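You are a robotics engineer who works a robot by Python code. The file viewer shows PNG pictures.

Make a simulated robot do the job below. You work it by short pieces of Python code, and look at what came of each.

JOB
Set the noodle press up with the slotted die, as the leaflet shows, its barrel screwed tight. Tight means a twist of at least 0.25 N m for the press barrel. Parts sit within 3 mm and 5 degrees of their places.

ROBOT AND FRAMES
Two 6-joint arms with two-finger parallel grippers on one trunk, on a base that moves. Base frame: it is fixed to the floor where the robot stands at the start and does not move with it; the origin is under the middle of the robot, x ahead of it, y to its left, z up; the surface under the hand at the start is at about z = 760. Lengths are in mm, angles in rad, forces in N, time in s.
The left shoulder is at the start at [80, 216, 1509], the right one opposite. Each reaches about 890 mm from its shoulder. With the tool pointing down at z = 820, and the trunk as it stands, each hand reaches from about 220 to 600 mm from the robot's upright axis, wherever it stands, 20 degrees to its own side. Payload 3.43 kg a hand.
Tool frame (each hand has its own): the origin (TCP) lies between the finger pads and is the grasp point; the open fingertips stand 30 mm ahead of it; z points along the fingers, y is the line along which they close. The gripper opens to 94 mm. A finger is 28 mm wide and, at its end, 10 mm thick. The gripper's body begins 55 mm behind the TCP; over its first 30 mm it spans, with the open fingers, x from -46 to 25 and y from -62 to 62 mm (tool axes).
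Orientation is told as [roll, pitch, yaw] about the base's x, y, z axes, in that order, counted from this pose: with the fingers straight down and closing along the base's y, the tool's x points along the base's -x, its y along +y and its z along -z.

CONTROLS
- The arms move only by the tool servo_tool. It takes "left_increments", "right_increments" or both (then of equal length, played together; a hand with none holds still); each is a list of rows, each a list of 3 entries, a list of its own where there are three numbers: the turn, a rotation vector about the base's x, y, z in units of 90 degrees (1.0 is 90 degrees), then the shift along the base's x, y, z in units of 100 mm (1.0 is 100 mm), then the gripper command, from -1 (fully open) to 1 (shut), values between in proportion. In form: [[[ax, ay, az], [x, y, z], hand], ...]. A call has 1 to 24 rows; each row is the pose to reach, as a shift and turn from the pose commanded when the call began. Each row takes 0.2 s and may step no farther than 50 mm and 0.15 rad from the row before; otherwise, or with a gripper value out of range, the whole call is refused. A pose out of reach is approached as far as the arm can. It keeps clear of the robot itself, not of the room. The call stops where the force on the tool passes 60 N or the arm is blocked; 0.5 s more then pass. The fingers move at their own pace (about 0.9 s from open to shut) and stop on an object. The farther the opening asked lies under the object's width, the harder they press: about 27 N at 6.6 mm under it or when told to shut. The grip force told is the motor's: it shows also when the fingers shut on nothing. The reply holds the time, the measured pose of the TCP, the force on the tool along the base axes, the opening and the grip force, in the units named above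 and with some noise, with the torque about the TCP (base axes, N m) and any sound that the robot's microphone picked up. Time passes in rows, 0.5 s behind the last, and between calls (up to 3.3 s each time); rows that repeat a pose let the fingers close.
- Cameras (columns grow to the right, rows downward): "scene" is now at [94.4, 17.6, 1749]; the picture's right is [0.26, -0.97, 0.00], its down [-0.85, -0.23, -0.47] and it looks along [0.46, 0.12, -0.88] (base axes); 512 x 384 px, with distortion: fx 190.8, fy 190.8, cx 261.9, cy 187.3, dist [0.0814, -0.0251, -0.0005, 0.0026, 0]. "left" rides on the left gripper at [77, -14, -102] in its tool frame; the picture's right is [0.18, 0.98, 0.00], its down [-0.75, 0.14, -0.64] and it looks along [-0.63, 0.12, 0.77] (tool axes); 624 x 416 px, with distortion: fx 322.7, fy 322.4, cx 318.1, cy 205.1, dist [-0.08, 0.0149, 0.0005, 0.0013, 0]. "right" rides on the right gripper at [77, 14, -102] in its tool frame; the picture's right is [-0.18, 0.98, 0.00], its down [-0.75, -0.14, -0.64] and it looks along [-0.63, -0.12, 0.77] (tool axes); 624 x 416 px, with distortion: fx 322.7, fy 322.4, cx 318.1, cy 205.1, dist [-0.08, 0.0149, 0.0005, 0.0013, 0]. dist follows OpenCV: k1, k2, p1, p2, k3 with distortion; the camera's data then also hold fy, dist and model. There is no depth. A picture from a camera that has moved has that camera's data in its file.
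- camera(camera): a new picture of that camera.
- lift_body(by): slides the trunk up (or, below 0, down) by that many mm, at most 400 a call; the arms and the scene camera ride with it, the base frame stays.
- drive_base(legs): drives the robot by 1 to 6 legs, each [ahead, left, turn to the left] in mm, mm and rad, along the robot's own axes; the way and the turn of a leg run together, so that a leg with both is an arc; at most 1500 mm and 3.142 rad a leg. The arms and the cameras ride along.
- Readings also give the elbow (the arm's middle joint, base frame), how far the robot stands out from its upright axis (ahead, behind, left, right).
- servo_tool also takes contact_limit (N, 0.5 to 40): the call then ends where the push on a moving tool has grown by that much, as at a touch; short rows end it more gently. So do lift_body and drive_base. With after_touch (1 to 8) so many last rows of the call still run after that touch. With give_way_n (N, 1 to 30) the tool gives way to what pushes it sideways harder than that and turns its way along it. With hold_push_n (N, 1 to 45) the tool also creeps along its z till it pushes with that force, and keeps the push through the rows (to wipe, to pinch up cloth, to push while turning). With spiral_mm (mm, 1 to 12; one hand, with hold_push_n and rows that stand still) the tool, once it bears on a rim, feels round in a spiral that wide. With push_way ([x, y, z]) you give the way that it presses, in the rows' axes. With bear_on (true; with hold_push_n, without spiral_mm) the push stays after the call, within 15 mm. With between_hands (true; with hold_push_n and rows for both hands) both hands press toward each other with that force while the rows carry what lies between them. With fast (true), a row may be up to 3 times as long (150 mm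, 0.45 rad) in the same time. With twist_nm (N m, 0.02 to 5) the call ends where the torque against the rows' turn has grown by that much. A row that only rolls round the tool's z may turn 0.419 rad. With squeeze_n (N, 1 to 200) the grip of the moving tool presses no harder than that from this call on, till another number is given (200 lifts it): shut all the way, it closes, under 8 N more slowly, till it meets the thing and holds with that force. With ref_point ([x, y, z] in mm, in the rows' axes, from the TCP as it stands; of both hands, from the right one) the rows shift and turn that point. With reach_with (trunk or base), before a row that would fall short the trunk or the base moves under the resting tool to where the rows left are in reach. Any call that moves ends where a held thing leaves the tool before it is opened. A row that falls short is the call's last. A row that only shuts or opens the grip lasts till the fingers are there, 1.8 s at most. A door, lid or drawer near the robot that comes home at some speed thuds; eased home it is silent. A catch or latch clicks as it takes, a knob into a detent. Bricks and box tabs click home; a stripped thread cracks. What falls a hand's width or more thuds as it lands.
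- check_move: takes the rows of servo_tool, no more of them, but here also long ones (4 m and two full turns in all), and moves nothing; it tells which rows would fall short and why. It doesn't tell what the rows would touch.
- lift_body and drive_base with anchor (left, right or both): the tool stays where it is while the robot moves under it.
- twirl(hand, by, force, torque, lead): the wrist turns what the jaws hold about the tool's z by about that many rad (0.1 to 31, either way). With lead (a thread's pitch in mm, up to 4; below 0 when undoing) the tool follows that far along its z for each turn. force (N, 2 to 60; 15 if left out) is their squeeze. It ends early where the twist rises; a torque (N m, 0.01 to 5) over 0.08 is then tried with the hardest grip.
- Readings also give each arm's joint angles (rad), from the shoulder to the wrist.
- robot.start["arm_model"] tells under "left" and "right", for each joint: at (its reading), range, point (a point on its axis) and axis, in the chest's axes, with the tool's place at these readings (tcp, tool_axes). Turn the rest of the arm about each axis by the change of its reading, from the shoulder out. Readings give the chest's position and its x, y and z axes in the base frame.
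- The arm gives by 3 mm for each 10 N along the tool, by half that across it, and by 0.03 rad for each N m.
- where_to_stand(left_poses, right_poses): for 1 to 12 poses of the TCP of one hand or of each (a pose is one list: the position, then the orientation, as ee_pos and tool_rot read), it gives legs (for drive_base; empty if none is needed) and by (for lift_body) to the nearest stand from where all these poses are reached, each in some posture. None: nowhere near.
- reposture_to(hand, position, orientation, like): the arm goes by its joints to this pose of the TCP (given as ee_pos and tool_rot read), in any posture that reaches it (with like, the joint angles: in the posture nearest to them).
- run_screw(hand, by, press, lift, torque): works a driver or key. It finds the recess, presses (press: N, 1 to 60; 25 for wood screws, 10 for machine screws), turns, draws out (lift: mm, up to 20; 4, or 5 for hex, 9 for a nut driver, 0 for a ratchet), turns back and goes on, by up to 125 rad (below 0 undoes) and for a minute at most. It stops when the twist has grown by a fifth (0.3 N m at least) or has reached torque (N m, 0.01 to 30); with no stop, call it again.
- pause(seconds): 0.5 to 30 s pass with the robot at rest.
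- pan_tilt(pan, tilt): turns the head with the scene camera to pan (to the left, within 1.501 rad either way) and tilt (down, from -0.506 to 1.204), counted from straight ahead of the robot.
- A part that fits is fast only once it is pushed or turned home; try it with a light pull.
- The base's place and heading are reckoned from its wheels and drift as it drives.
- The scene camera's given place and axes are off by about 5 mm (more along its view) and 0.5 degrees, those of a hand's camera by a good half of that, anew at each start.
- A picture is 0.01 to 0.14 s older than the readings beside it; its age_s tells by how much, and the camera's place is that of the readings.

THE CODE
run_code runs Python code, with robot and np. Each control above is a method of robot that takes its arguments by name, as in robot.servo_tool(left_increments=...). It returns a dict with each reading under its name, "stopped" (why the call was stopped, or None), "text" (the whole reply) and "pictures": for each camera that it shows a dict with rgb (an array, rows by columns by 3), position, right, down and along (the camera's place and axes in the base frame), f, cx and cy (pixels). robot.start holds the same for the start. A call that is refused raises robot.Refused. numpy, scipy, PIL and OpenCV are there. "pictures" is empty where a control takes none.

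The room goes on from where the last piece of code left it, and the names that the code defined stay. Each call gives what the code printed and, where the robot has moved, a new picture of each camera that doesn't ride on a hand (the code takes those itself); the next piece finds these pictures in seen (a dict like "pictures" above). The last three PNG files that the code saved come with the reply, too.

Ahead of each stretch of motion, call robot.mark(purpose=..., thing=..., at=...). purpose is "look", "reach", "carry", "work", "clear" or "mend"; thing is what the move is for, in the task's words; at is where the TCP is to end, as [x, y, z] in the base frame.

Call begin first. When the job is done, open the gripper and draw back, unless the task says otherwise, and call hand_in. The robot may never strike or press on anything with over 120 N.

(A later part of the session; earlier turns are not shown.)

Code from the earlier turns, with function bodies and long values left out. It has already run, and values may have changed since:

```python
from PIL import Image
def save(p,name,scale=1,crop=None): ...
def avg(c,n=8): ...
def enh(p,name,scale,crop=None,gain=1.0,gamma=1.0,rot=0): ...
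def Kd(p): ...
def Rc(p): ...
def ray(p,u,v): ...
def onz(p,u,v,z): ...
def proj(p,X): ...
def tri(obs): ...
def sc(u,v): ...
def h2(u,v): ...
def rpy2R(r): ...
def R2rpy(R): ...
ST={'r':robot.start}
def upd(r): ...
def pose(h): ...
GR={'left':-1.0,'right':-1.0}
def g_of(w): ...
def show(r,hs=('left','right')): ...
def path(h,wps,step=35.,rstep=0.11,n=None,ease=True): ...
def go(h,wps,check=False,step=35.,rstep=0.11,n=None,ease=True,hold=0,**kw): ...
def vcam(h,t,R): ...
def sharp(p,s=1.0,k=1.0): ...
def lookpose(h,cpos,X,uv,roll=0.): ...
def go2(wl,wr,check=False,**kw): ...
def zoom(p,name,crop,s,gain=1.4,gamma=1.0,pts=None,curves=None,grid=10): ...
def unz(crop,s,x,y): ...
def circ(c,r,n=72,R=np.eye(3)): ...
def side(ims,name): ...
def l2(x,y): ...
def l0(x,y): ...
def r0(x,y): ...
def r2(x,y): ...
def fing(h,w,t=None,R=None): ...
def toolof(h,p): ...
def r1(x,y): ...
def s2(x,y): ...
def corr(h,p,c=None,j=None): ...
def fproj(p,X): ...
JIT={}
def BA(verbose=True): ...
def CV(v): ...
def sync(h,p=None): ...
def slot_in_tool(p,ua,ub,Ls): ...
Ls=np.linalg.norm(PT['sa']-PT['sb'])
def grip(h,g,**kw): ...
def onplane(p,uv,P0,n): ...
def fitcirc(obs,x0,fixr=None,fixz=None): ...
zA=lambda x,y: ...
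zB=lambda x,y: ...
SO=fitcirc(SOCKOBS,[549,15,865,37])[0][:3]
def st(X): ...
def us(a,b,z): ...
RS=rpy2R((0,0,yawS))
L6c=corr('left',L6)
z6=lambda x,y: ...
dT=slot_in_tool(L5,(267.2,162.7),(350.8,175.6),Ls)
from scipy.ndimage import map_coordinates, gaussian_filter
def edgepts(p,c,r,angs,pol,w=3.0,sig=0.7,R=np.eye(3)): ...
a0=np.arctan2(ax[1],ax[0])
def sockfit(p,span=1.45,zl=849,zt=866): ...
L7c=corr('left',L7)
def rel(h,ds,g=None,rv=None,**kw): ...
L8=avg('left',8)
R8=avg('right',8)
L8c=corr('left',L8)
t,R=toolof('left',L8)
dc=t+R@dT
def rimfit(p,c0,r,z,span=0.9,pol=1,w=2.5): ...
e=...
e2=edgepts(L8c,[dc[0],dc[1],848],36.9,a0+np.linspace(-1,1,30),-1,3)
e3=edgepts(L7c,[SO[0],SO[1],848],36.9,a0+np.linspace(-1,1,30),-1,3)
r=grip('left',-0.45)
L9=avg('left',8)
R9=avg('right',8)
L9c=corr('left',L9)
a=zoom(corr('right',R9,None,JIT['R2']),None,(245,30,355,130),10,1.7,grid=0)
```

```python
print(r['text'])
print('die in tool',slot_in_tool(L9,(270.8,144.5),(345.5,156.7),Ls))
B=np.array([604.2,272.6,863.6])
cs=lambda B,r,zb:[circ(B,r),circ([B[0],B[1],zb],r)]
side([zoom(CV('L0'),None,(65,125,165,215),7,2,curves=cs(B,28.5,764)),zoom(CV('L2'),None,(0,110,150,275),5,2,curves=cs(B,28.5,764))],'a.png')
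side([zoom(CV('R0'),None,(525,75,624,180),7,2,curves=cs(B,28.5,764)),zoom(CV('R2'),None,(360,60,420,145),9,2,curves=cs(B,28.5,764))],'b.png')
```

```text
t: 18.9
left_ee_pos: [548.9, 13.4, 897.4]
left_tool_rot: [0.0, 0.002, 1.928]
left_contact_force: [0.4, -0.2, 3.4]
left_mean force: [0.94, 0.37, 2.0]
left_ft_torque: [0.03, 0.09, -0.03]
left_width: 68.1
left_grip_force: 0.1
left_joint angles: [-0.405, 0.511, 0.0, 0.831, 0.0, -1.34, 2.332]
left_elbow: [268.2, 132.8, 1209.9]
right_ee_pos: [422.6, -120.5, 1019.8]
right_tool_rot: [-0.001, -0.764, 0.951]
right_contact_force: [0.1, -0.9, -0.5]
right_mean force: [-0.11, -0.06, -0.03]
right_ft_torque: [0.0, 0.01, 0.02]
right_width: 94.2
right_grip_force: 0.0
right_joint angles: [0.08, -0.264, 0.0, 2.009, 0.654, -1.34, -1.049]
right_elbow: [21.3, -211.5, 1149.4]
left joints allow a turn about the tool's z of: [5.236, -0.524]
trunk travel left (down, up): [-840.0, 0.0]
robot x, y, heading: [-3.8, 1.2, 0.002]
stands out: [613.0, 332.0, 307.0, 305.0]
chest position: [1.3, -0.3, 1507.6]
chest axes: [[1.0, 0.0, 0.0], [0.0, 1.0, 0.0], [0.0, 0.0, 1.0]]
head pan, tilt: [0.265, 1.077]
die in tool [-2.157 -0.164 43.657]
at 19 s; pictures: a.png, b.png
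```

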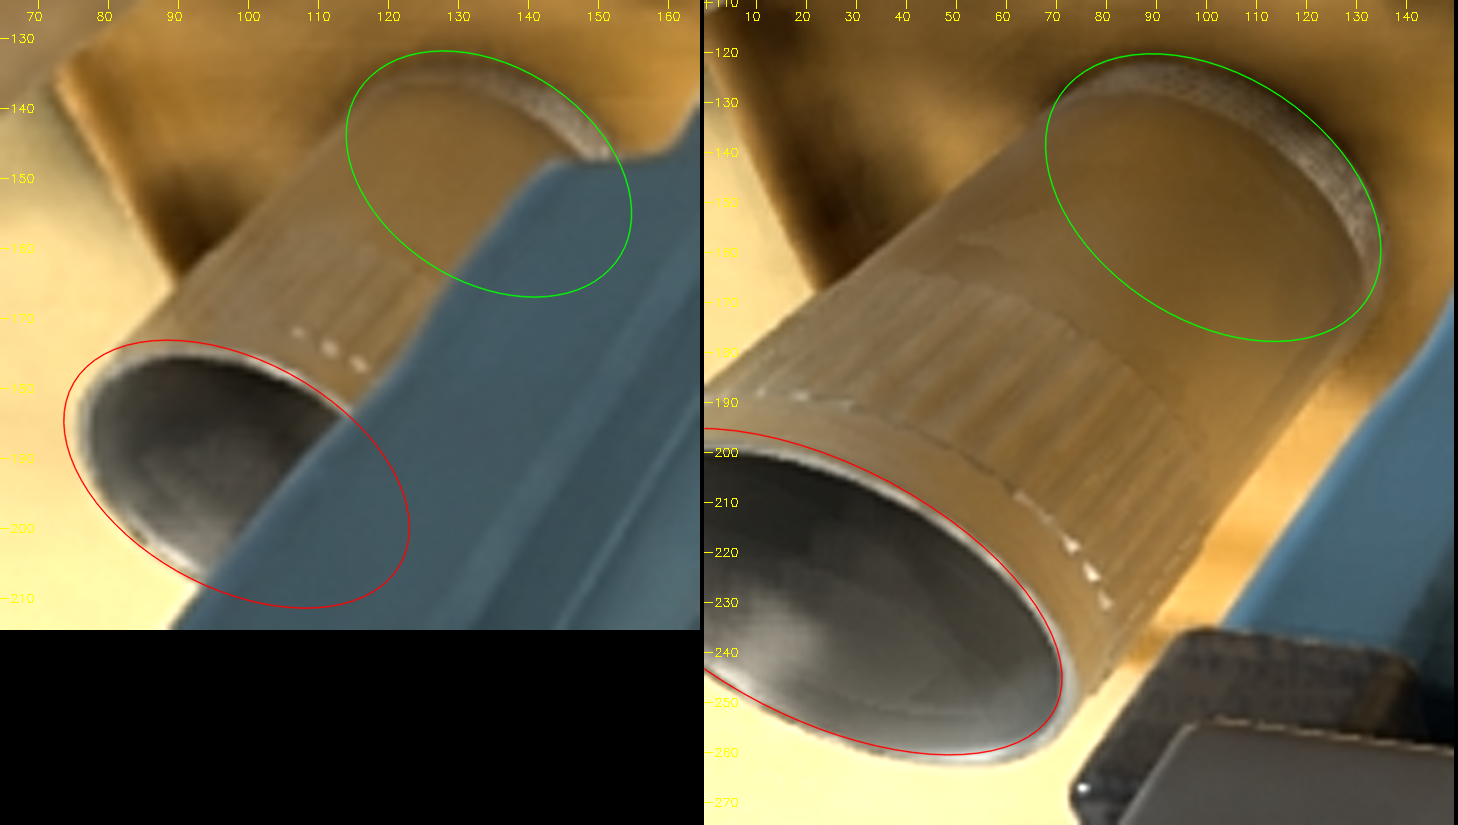

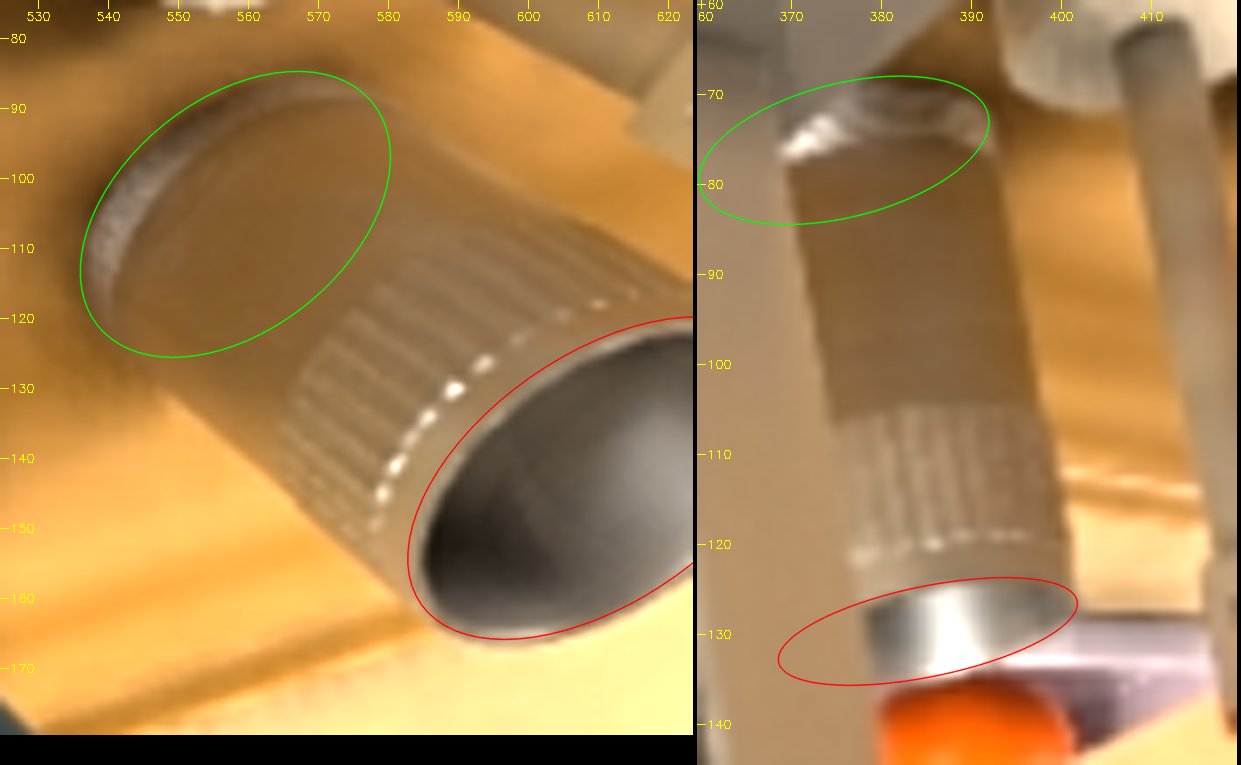

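```python
L8c=corr('left',L8)
for uv in [(277.5,223.5),(285.5,224.5),(303,227),(310,228)]: print(st(onz(L8c,*uv,848.5)-[1.8,0.5,0]))
yawB=2.35; RB_=rpy2R((0,0,yawB)); gB=-0.56
wps=[(us(0,0,940),RS,-0.45),(us(0,25,990),rpy2R((0,0,1.97)),-0.45),(us(-55,92,1000),rpy2R((0,0,2.1)),-0.5),(us(-170,132,975),rpy2R((0,0,2.28)),gB),((605.5,273.5,920),RB_,gB)]
r=go('left',wps,check=True,step=40)
if 'every row' in r['text']:
    robot.mark(purpose='reach',thing='press barrel',at=[605.5,273.5,877])
    go('left',wps,step=40)
    L10=avg('left',8); R10=avg('right',8); L10c=corr('left',L10)
    B=np.array([605.5,273.5,864.])
    zoom(L10c,'a.png',(170,20,460,260),4.5,1.6,curves=cs(B,28.5,765))
    enh(R10,'r.png',4,(130,0,530,280),1.4,rot=180)
```

```text
[-59.646  10.891 848.5  ]
[-59.565   5.905 848.5  ]
[-59.66   -5.124 848.5  ]
[-59.701  -9.574 848.5  ]
11 every row is in reach
t 21.9 stopped None
left [606.9 274.9 919.3] [ 0.    -0.005  2.352] F [-0.5  0.3  0. ] T [-0.01 -0.02  0.  ] w 72.9 g 0.0 q [ 0.11   0.569  0.     0.799 -0.002 -1.372  2.243]
at 22 s; pictures: scene, a.png, r.png
```

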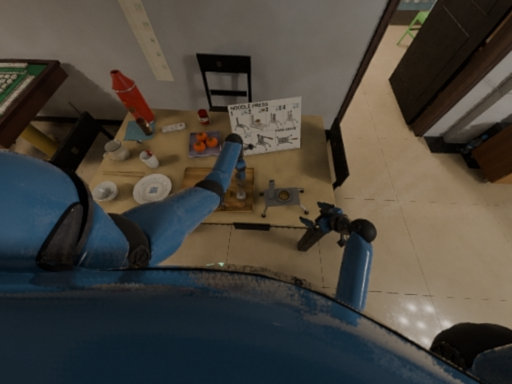

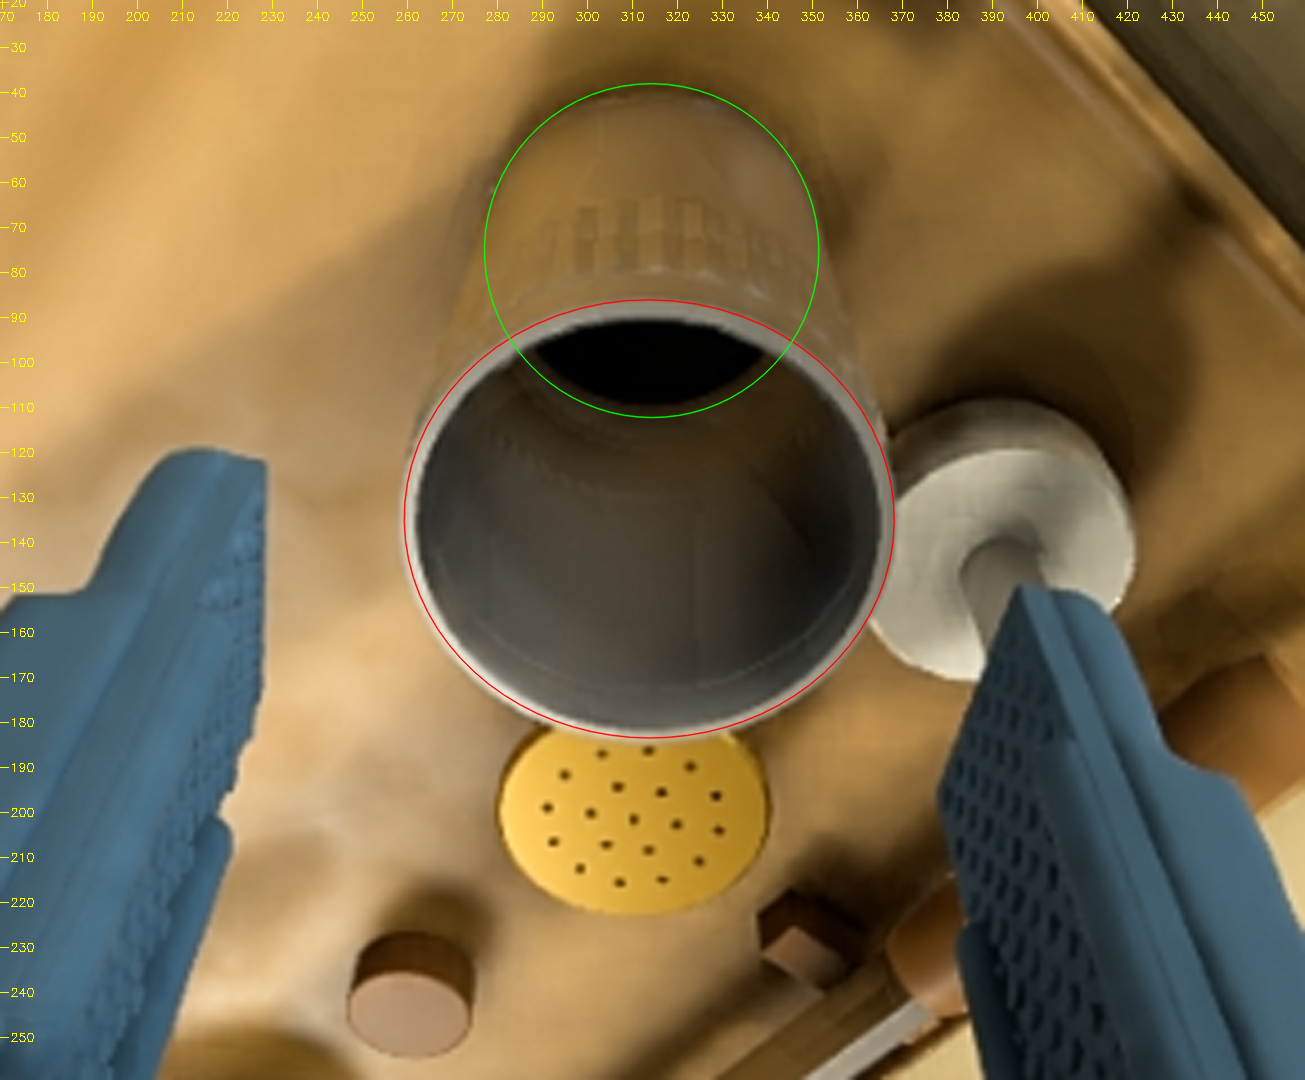

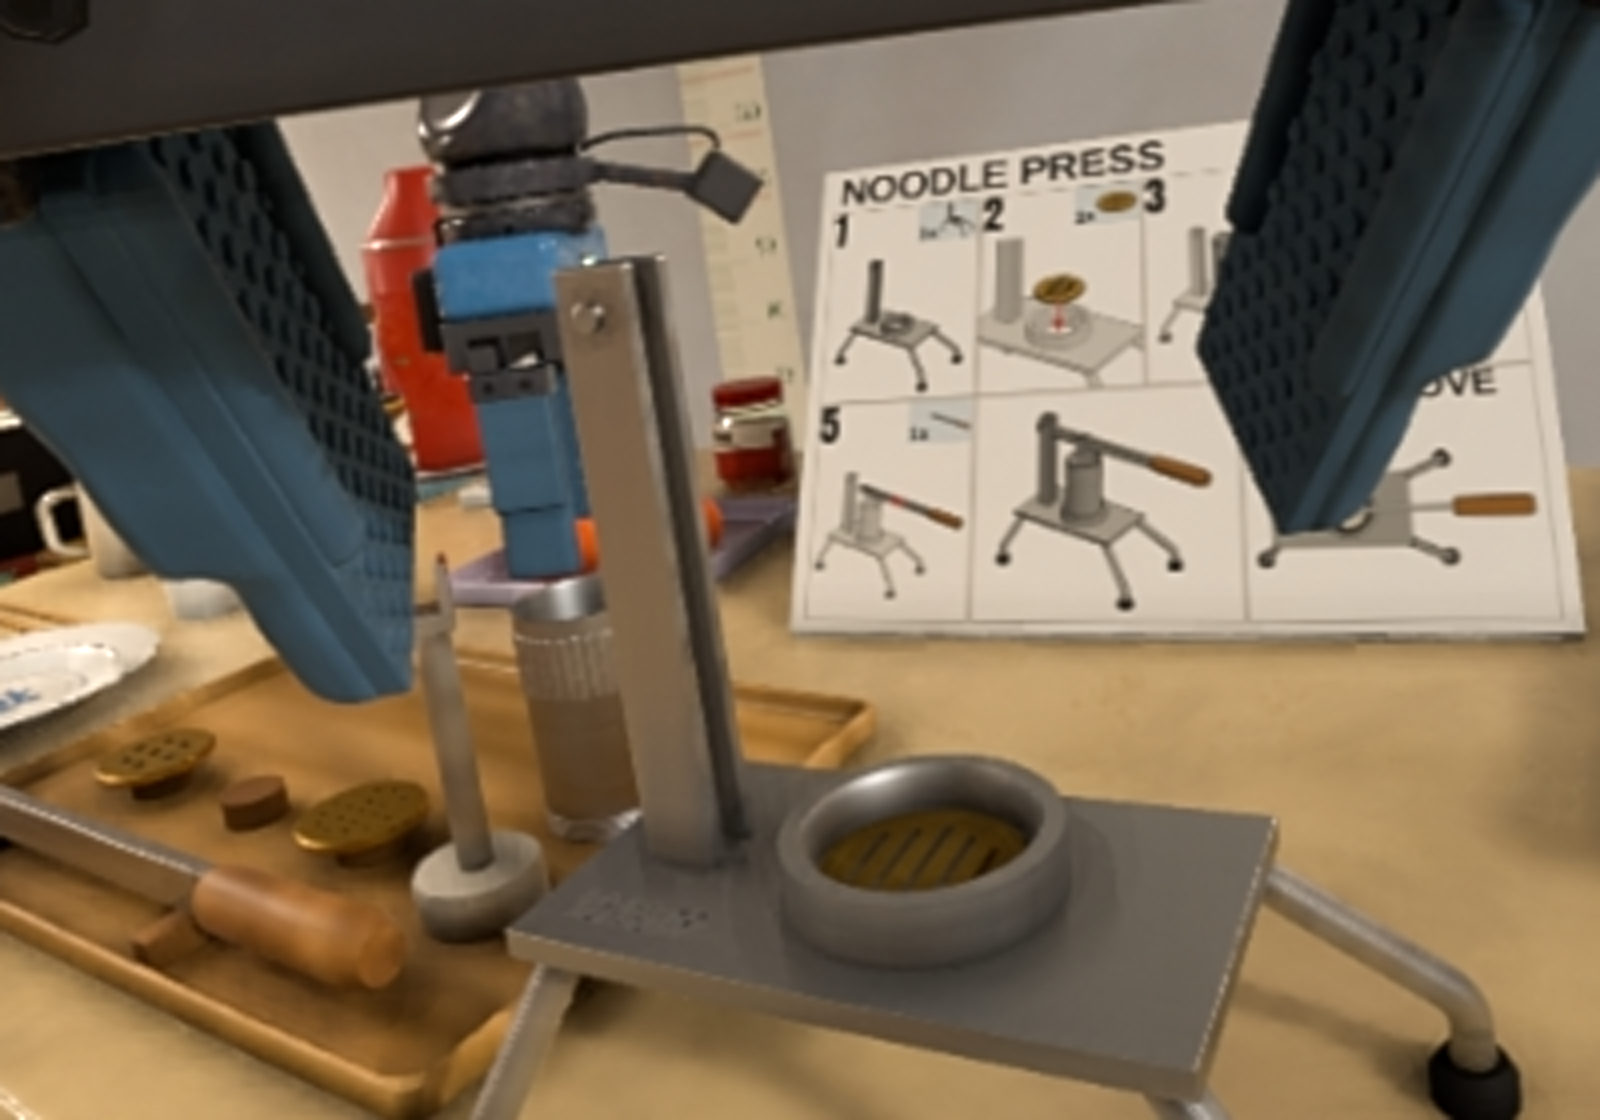

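```python
A=np.linspace(0,2*np.pi,60,endpoint=False)
def robfit(obs,x0,**k):
    x,_=fitcirc(obs,x0,**k)
    for it in range(3):
        z=k.get('fixz',x[2]); r=k.get('fixr',x[3])
        obs2=[(p,[uv for uv in uvs if abs(np.hypot(*(onz(p,*uv,z)[:2]-x[:2]))-r)<[1.5,.8,.5][it]]) for p,uvs in obs]
        x,m=fitcirc(obs2,x,**k)
    return x,m,[len(o[1]) for o in obs2]
e10=edgepts(L10c,B,26.8,A,1,3)
eL2=edgepts(CV('L2'),B,26.8,A,1,4); eL2=eL2[eL2[:,0]>3]
eR0=edgepts(CV('R0'),B,26.8,A,1,3); eR0=eR0[eR0[:,0]<620]
f=robfit([(L10c,e10),(CV('L2'),eL2),(CV('R0'),eR0)],[*B,26.8]); print(f)
f1=robfit([(L10c,e10)],[*B,26.8],fixz=f[0][2]); print(f1)
t,R=toolof('left',L10); print(t,R2rpy(R),pose('left')[0])
B=f1[0][:3].copy(); RBI=f1[0][3]
ST['r']['left_ee_pos']=np.array([t[0],t[1],(t[2]+pose('left')[0][2])/2])
go('left',[((B[0],B[1],B[2]+12),RB_,gB)],n=3)
L11=avg('left',6); L11c=corr('left',L11); t,R=toolof('left',L11)
e=edgepts(L11c,B,RBI,A,1,5); f=robfit([(L11c,e)],[*B,RBI],fixr=RBI); print(f, 'in tool',R.T@(f[0][:3]-t))
zoom(L11c,'a.png',(170,20,460,280),4,1.6,pts=e)
```

```text
(array([605.377, 273.863, 863.96 ,  27.108]), np.float64(1.0767541942019925), [54, 25, 22])
(array([605.254, 273.857, 864.   ,  26.989]), np.float64(0.30550632692614244), [60])
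[608.195 274.091 918.16 ] [ 0.001 -0.004  2.354] [606.9 274.9 919.3]
t 23.0 stopped None
left [603.8 273.9 874.6] [0.    0.007 2.353] F [-0.8  0.  -0.4] T [-0.02 -0.02 -0.02] w 72.9 g 0.1 q [ 0.115  0.654  0.     0.496  0.005 -1.147  2.236]
(array([604.253, 275.085, 863.997,  26.989]), np.float64(0.4833795039310935), [59]) in tool [ 0.637  0.567 11.245]
at 23 s; pictures: scene, a.png
```

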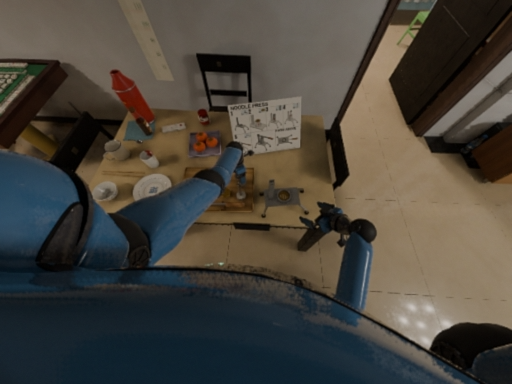

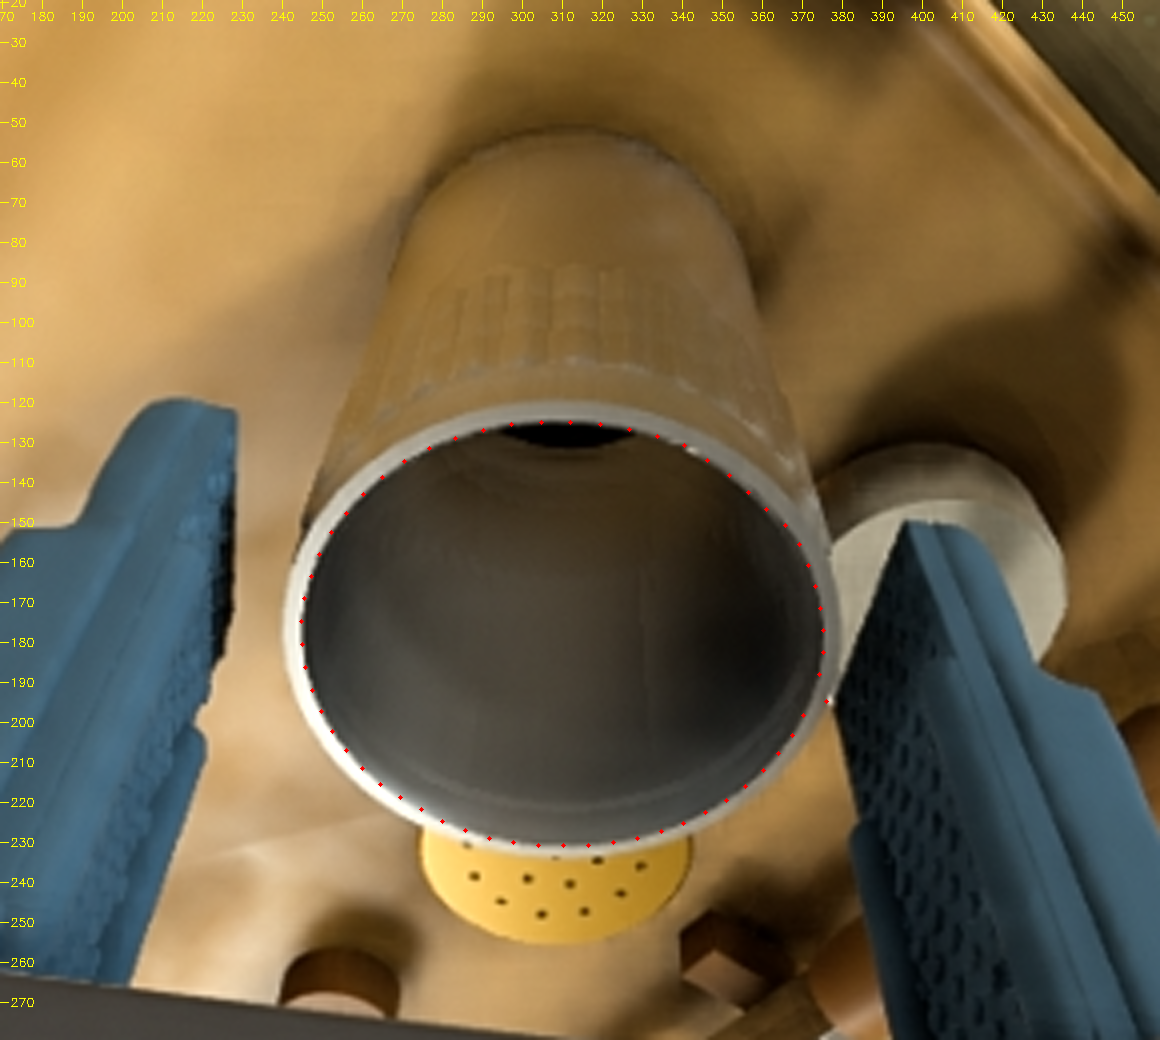

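```python
t,R=pose('left'); d=R@np.array([0.5,0.4,0])
rel('left',[d]*6,g=[-0.45,1,1,1,1,1],rv=[[0,-0.004,0]]*6,squeeze_n=200)
L12=avg('left',6); L12c=corr('left',L12); t,R=toolof('left',L12)
e=edgepts(L12c,t+R@[0,0,11.3],RBI,A,1,5); f=robfit([(L12c,e)],[*B,RBI],fixr=RBI); bT=R.T@(f[0][:3]-t); print(f, 'in tool',bT)
zoom(L12c,'a.png',(170,20,460,280),4,1.6,pts=e,curves=[circ([f[0][0],f[0][1],765],28.5)])
```

```text
t 25.0 stopped None
left [603.1 273.5 876.1] [0.002 0.003 2.353] F [-0.1 -1.2 -1.1] T [0.01 0.   0.02] w 57.0 g 27.1 q [ 0.113  0.66   0.     0.49   0.005 -1.145  2.238]
(array([605.228, 274.876, 864.63 ,  26.989]), np.float64(0.36790512002211884), [57]) in tool [ 0.832 -0.018 11.161]
at 25 s; pictures: scene, a.png
```

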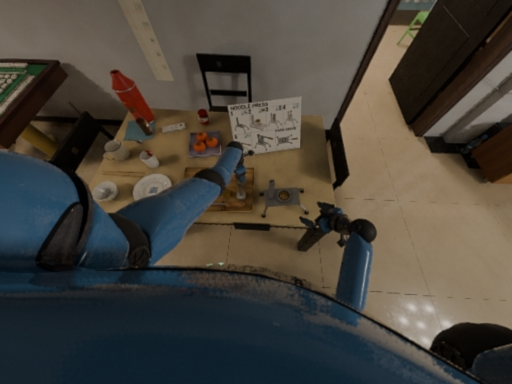

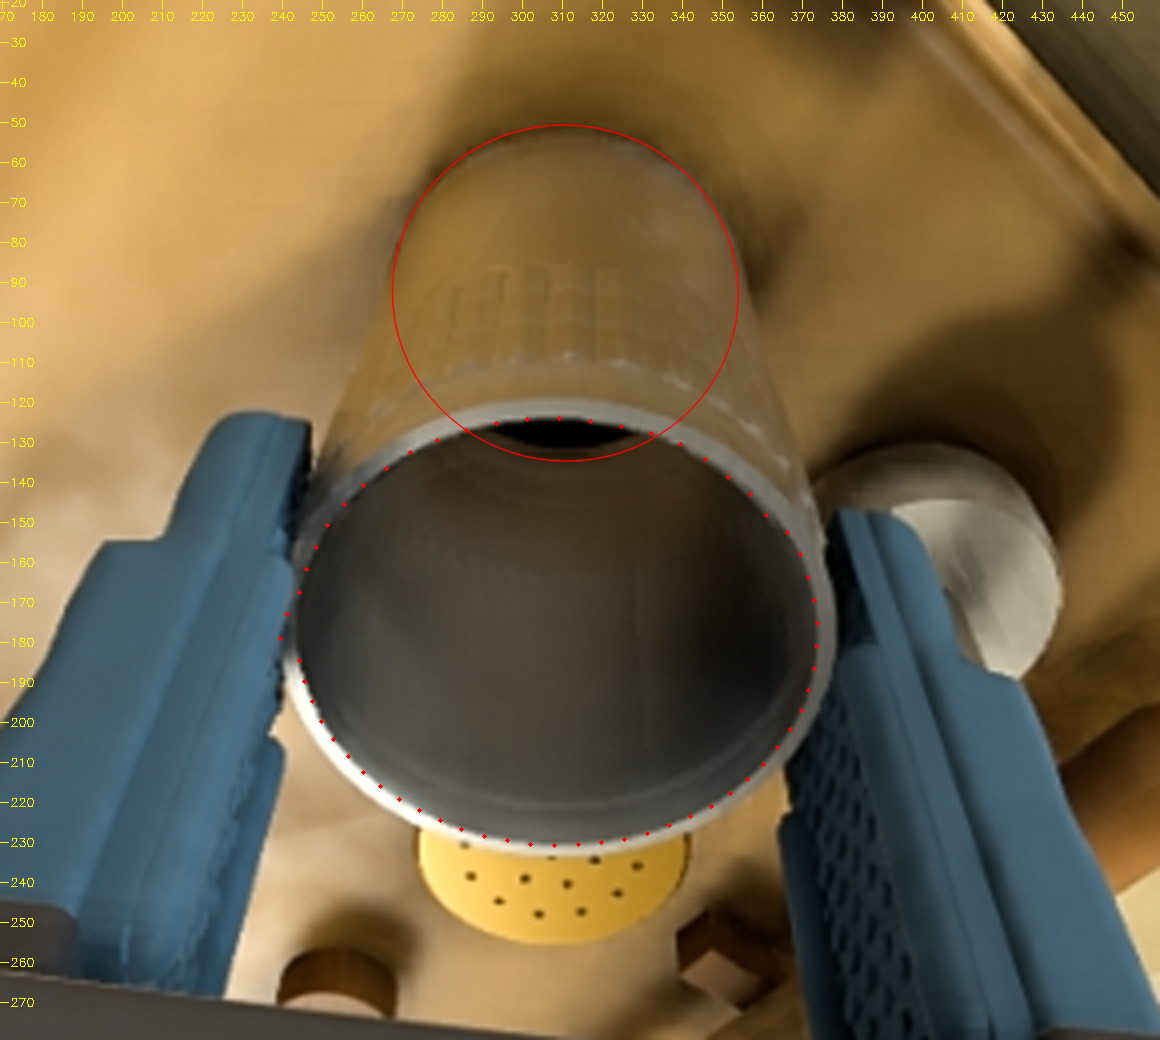

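```python
off=-RB_@np.array([0.8,0,0])
wps=[((606,271,925),RB_,1),(us(-160,130,995),RB_,1),(us(-62,90,1015),RB_,1),(us(-4,40,1010),RB_,1),(us(0,0,990)+off,RB_,1)]
r=go('left',wps,check=True,step=35)
if 'every row' in r['text']:
    robot.mark(purpose='carry',thing='press barrel',at=us(0,0,972).tolist())
    go('left',wps,step=35)
    L13=avg('left',8); R13=avg('right',12); L13c=corr('left',L13); R13c=corr('right',R13,None,JIT['R2'])
    t,R=toolof('left',L13); print(t,R2rpy(R)); bb=t+R@[0.8,0,111]; print(bb)
    zoom(L13c,'a.png',(220,20,400,240),5,1.6,curves=[circ(SO,36.6),circ(bb,29),circ(t+R@bT,RBI)])
    a=zoom(R13c,None,(245,30,365,180),7,1.7,curves=[circ(SO,36.6),circ(bb,29),circ(t+R@bT,29)],grid=0); Image.fromarray(a[::-1,::-1]).save('r.png')
```

```text
12 every row is in reach
t 28.0 stopped None
left [549.2  15.8 991.1] [0.002 0.003 2.353] F [-0.2 -1.3 -3.5] T [0.01 0.01 0.02] w 57.0 g 26.2 q [-0.4    0.443  0.     1.243  0.002 -1.681  2.752]
[551.456  17.746 991.935] [0.001 0.005 2.353]
[552.317  16.691 880.941]
at 28 s; pictures: scene, a.png, r.png
```

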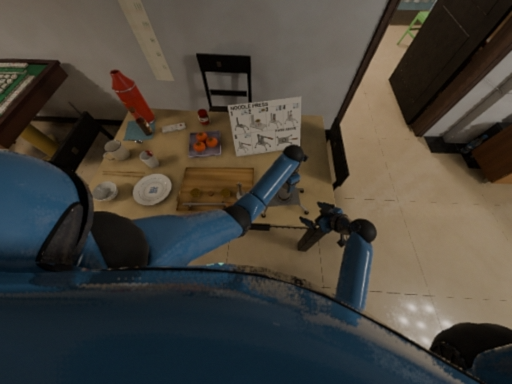

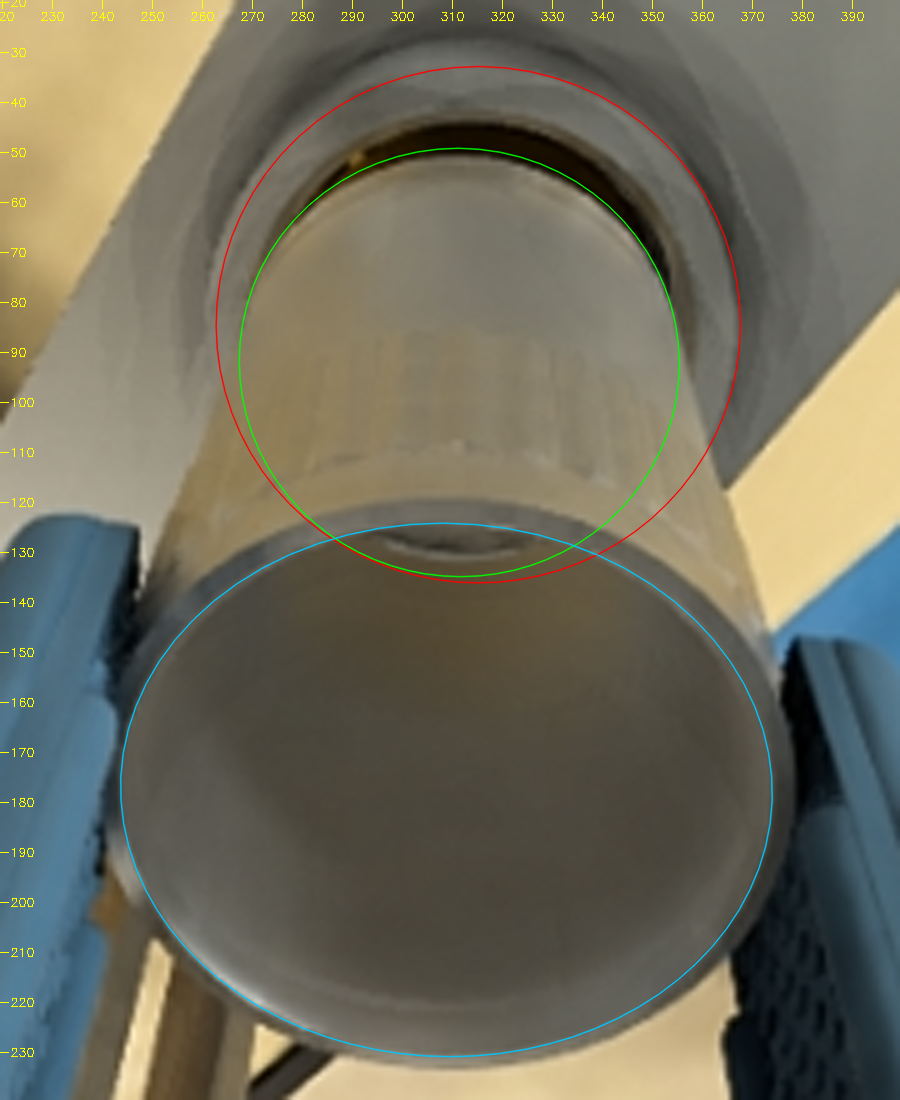

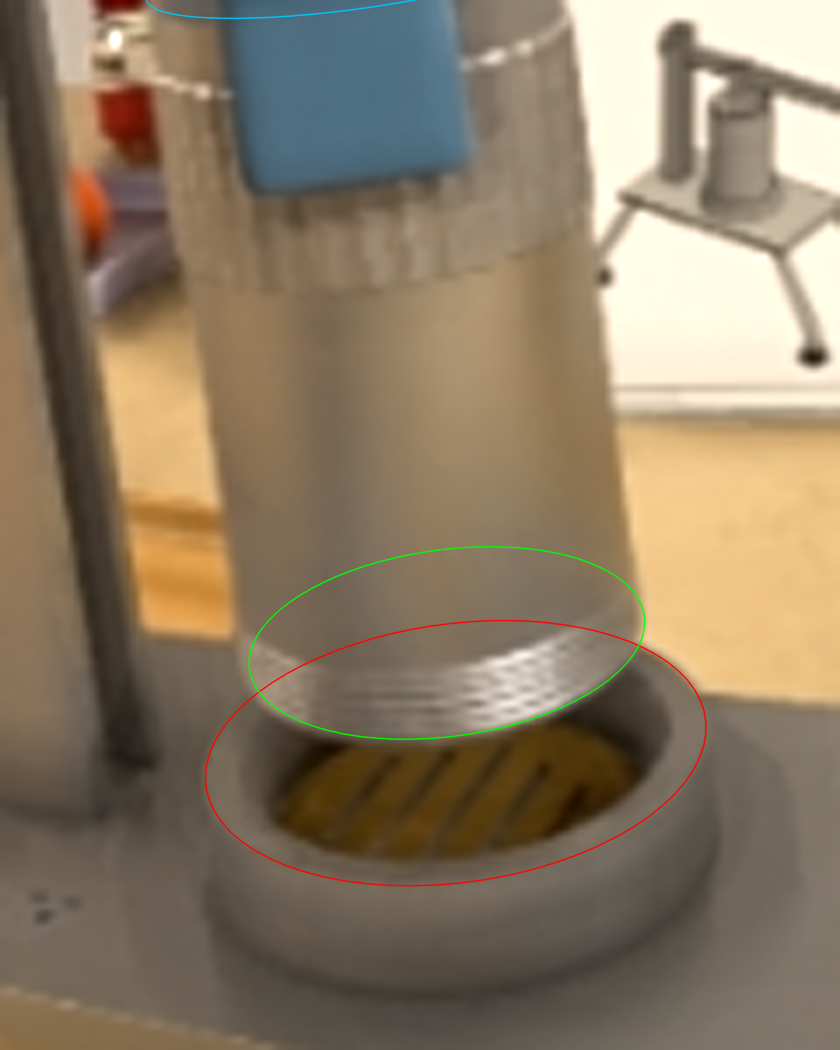

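```python
aB=np.arctan2(R[1,0],R[0,0])
e=edgepts(L13c,[bb[0],bb[1],863.5],29.3,aB+np.linspace(-.8,.8,30),1,2.5); fs=robfit([(L13c,e)],[bb[0],bb[1],863.5,29.3],fixz=863.5+0.8,fixr=29.3); print('socket',fs)
e2=edgepts(L13c,bb,28.5,aB+np.linspace(-.8,.8,30),-1,2.5); fb=robfit([(L13c,e2)],[*bb,28.5],fixz=bb[2],fixr=28.5); print('barrel bottom',fb,bb)
# pitch: sample along the barrel's surface in the right camera
g=R13['rgbf'].mean(2); cb=np.array([549.9,15.3,0]); d=R13c['position']-cb; ac=np.arctan2(d[1],d[0])
zs=np.arange(874,897,0.1); im=[]
for a in ac+np.linspace(-1.0,1.0,200):
    q=proj(R13c,np.c_[cb[0]+29*np.cos(a)+0*zs,cb[1]+29*np.sin(a)+0*zs,zs]); im.append(map_coordinates(g,[q[:,1],q[:,0]],order=3))
im=np.array(im).T
hp=im-gaussian_filter(im,(12,0))
Image.fromarray(np.clip(128+hp[::-1]*8,0,255).astype(np.uint8)).resize((1000,690)).save('a.png')
F=np.abs(np.fft.rfft(hp*np.hanning(len(zs))[:,None],2048,axis=0)).mean(1); fr=np.fft.rfftfreq(2048,0.1); k=(fr>0.28)&(fr<0.8); print('pitch',1/fr[k][F[k].argmax()])
zoom(L13c,'b.png',(255,25,370,95),10,1.8,pts=np.vstack([e,e2]))
```

```text
socket (array([551.016,  16.373, 863.5  ,  29.3  ]), np.float64(0.3978877633525215), [22])
barrel bottom (array([551.986,  16.684, 880.941,  28.5  ]), np.float64(0.33033965591523184), [30]) [552.317  16.691 880.941]
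pitch 2.8845070422535213
at 28 s; pictures: a.png, b.png
```

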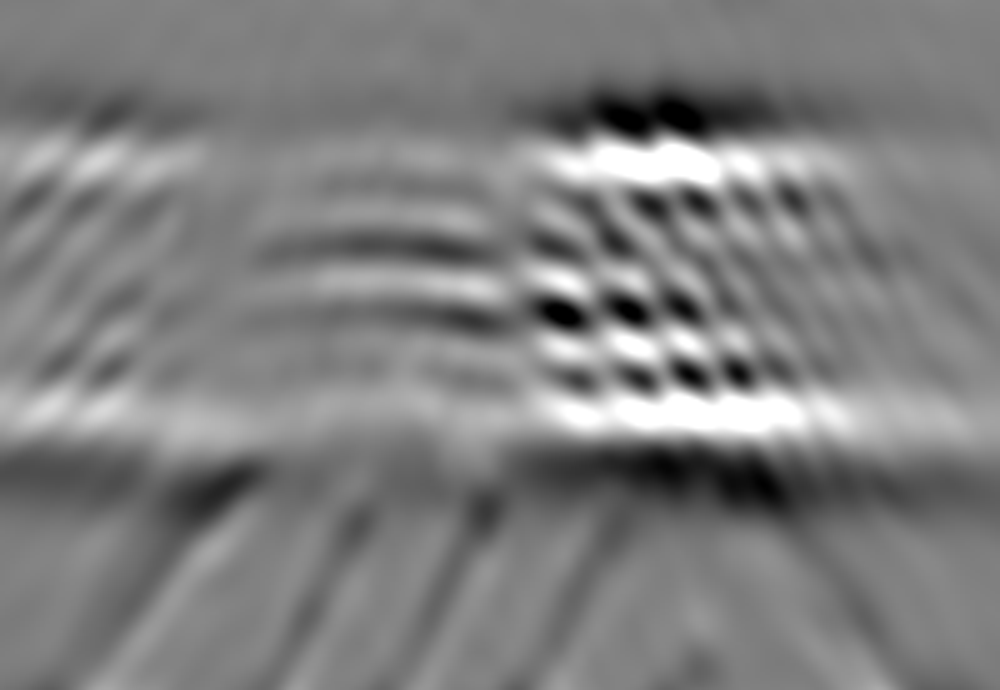

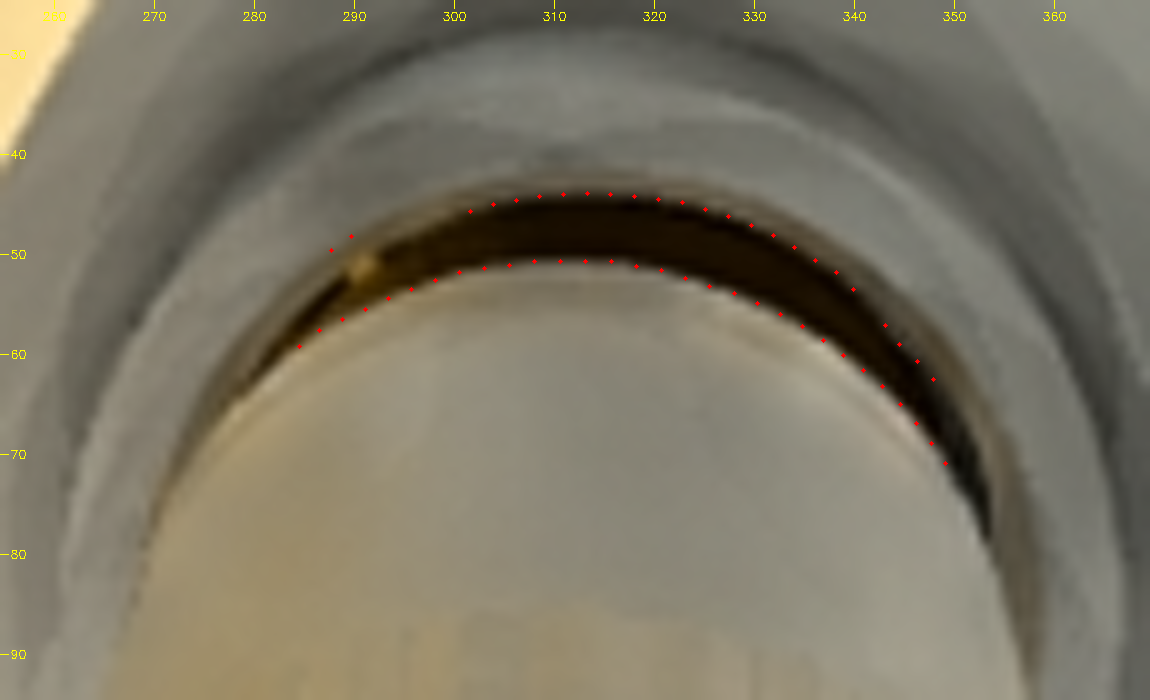

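```python
r=rel('left',[[-.9,-.4,-4],[-.9,-.4,-9],[-.9,-.4,-13],[-.9,-.4,-16],[-.9,-.4,-19],[-.9,-.4,-22],[-.9,-.4,-25]],contact_limit=4)
print(r['text'])
R14=avg('right',8); R14c=corr('right',R14,None,JIT['R2']); t,R=pose('left'); bb=t+R@[0.8,0,111]; print(bb)
a=zoom(R14c,None,(245,30,365,180),7,1.7,curves=[circ(SO,36.6),circ(t+R@bT,29)],grid=0); Image.fromarray(a[::-1,::-1]).save('r.png')
L14=avg('left',6); zoom(corr('left',L14),'a.png',(220,20,400,240),5,1.6)
```

```text
t 29.8 stopped stopped in row 7 (left hand): the force on the tool changed by as much as was asked; the commanded pose now lies on the row's line, as far along as the tool got
left [548.7  16.8 972.4] [0.002 0.003 2.353] F [-0.7  0.4 -5.1] T [ 0.11  0.   -0.01] w 57.0 g 27.0 q [-0.403  0.442  0.     1.183  0.002 -1.62   2.756]
t: 29.8
left_ee_pos: [548.7, 16.8, 972.4]
left_tool_rot: [0.002, 0.003, 2.353]
left_contact_force: [-0.7, 0.4, -5.1]
left_ft_torque: [0.11, 0.0, -0.01]
left_width: 57.0
left_grip_force: 27.0
left_joint angles: [-0.403, 0.442, 0.0, 1.183, 0.002, -1.62, 2.756]
left_elbow: [251.6, 143.8, 1196.1]
right_ee_pos: [423.1, -120.5, 1019.6]
right_tool_rot: [-0.001, -0.764, 0.951]
right_contact_force: [0.0, -0.3, 0.1]
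right_ft_torque: [-0.02, -0.02, 0.02]
right_width: 94.2
right_grip_force: 0.0
right_joint angles: [0.08, -0.264, 0.0, 2.009, 0.654, -1.342, -1.049]
right_elbow: [21.3, -211.5, 1149.4]
left joints allow a turn about the tool's z of: [5.76, -0.175]
trunk travel left (down, up): [-840.0, 0.0]
robot x, y, heading: [-3.8, 1.2, 0.002]
stands out: [639.0, 332.0, 307.0, 305.0]
chest position: [0.1, -0.7, 1508.2]
chest axes: [[1.0, 0.0, -0.0005], [0.0, 1.0, 0.0], [0.0005, 0.0, 1.0]]
head pan, tilt: [0.265, 1.077]
stopped in row 7 (left hand): the force on the tool changed by as much as was asked; the commanded pose now lies on the row's line, as far along as the tool got
[549.341  15.84  861.403]
at 30 s; pictures: scene, r.png, a.png
```

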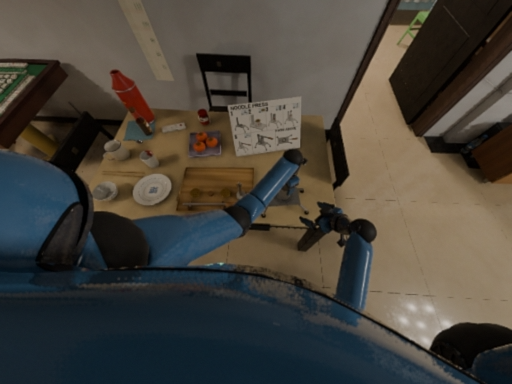

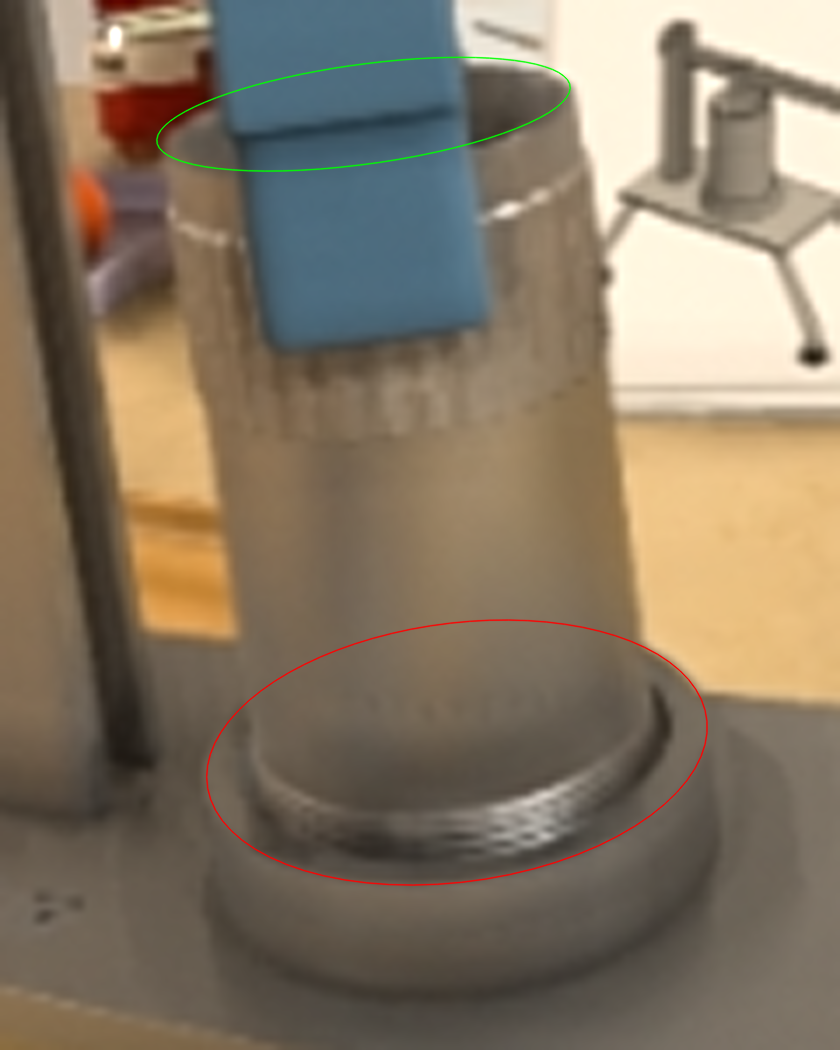

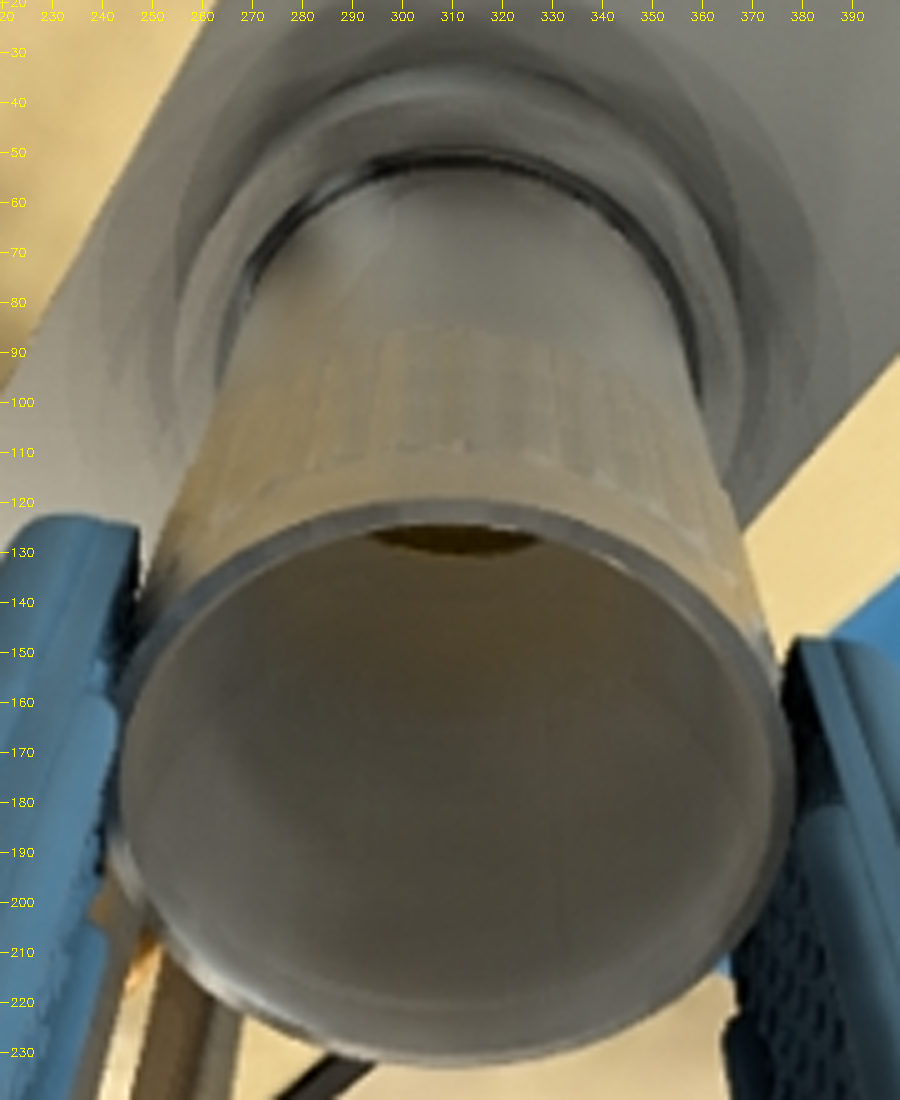

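```python
def turn(h,ang,step,g=1,**kw):
    n=int(np.ceil(abs(ang)/step-1e-6)); a=np.arange(1,n+1)*ang/n
    return rel(h,np.zeros((n,3)),g=g,rv=np.c_[0*a,0*a,a],**kw)
robot.mark(purpose='work',thing='press barrel',at=us(0,0,965).tolist())
t,R=pose('left')
r=turn('left',-5.6,0.28,hold_push_n=3,twist_nm=0.3,ref_point=(R@[0.7,0,0]).tolist())
print(r['text'])
R15=avg('right',8); R15c=corr('right',R15,None,JIT['R2']); t,R=pose('left')
a=zoom(R15c,None,(245,30,365,180),7,1.7,curves=[circ(SO,36.6),circ(t+R@bT,29)],grid=0); Image.fromarray(a[::-1,::-1]).save('r.png')
L15=avg('left',6); zoom(corr('left',L15),'a.png',(220,20,400,240),5,1.6)
```

```text
t 34.3 stopped None
left [547.4  15.1 969.8] [0.002 0.004 3.029] F [ 0.1 -2.8 -1.7] T [-0.02  0.02  0.05] w 57.0 g 26.6 q [-0.405  0.442  0.     1.176 -0.002 -1.613 -2.848]
t: 34.3
left_ee_pos: [547.4, 15.1, 969.8]
left_tool_rot: [0.002, 0.004, 3.029]
left_contact_force: [0.1, -2.8, -1.7]
left_ft_torque: [-0.02, 0.02, 0.05]
left_width: 57.0
left_grip_force: 26.6
left_joint angles: [-0.405, 0.442, 0.0, 1.176, -0.002, -1.613, -2.848]
left_elbow: [252.8, 141.9, 1196.7]
right_ee_pos: [423.0, -121.0, 1019.7]
right_tool_rot: [-0.002, -0.767, 0.952]
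right_contact_force: [0.1, -0.7, -0.3]
right_ft_torque: [0.02, -0.03, -0.04]
right_width: 94.2
right_grip_force: 0.0
right_joint angles: [0.08, -0.264, 0.0, 2.009, 0.654, -1.342, -1.049]
right_elbow: [21.3, -211.5, 1149.4]
left joints allow a turn about the tool's z of: [0.175, -5.76]
trunk travel left (down, up): [-840.0, 0.0]
robot x, y, heading: [-3.8, 1.2, 0.002]
stands out: [652.0, 332.0, 307.0, 305.0]
chest position: [-0.0, -1.3, 1508.2]
chest axes: [[1.0, -0.0001, -0.0004], [0.0001, 1.0, 0.0004], [0.0004, -0.0004, 1.0]]
head pan, tilt: [0.265, 1.077]
at 34 s; pictures: scene, r.png, a.png
```

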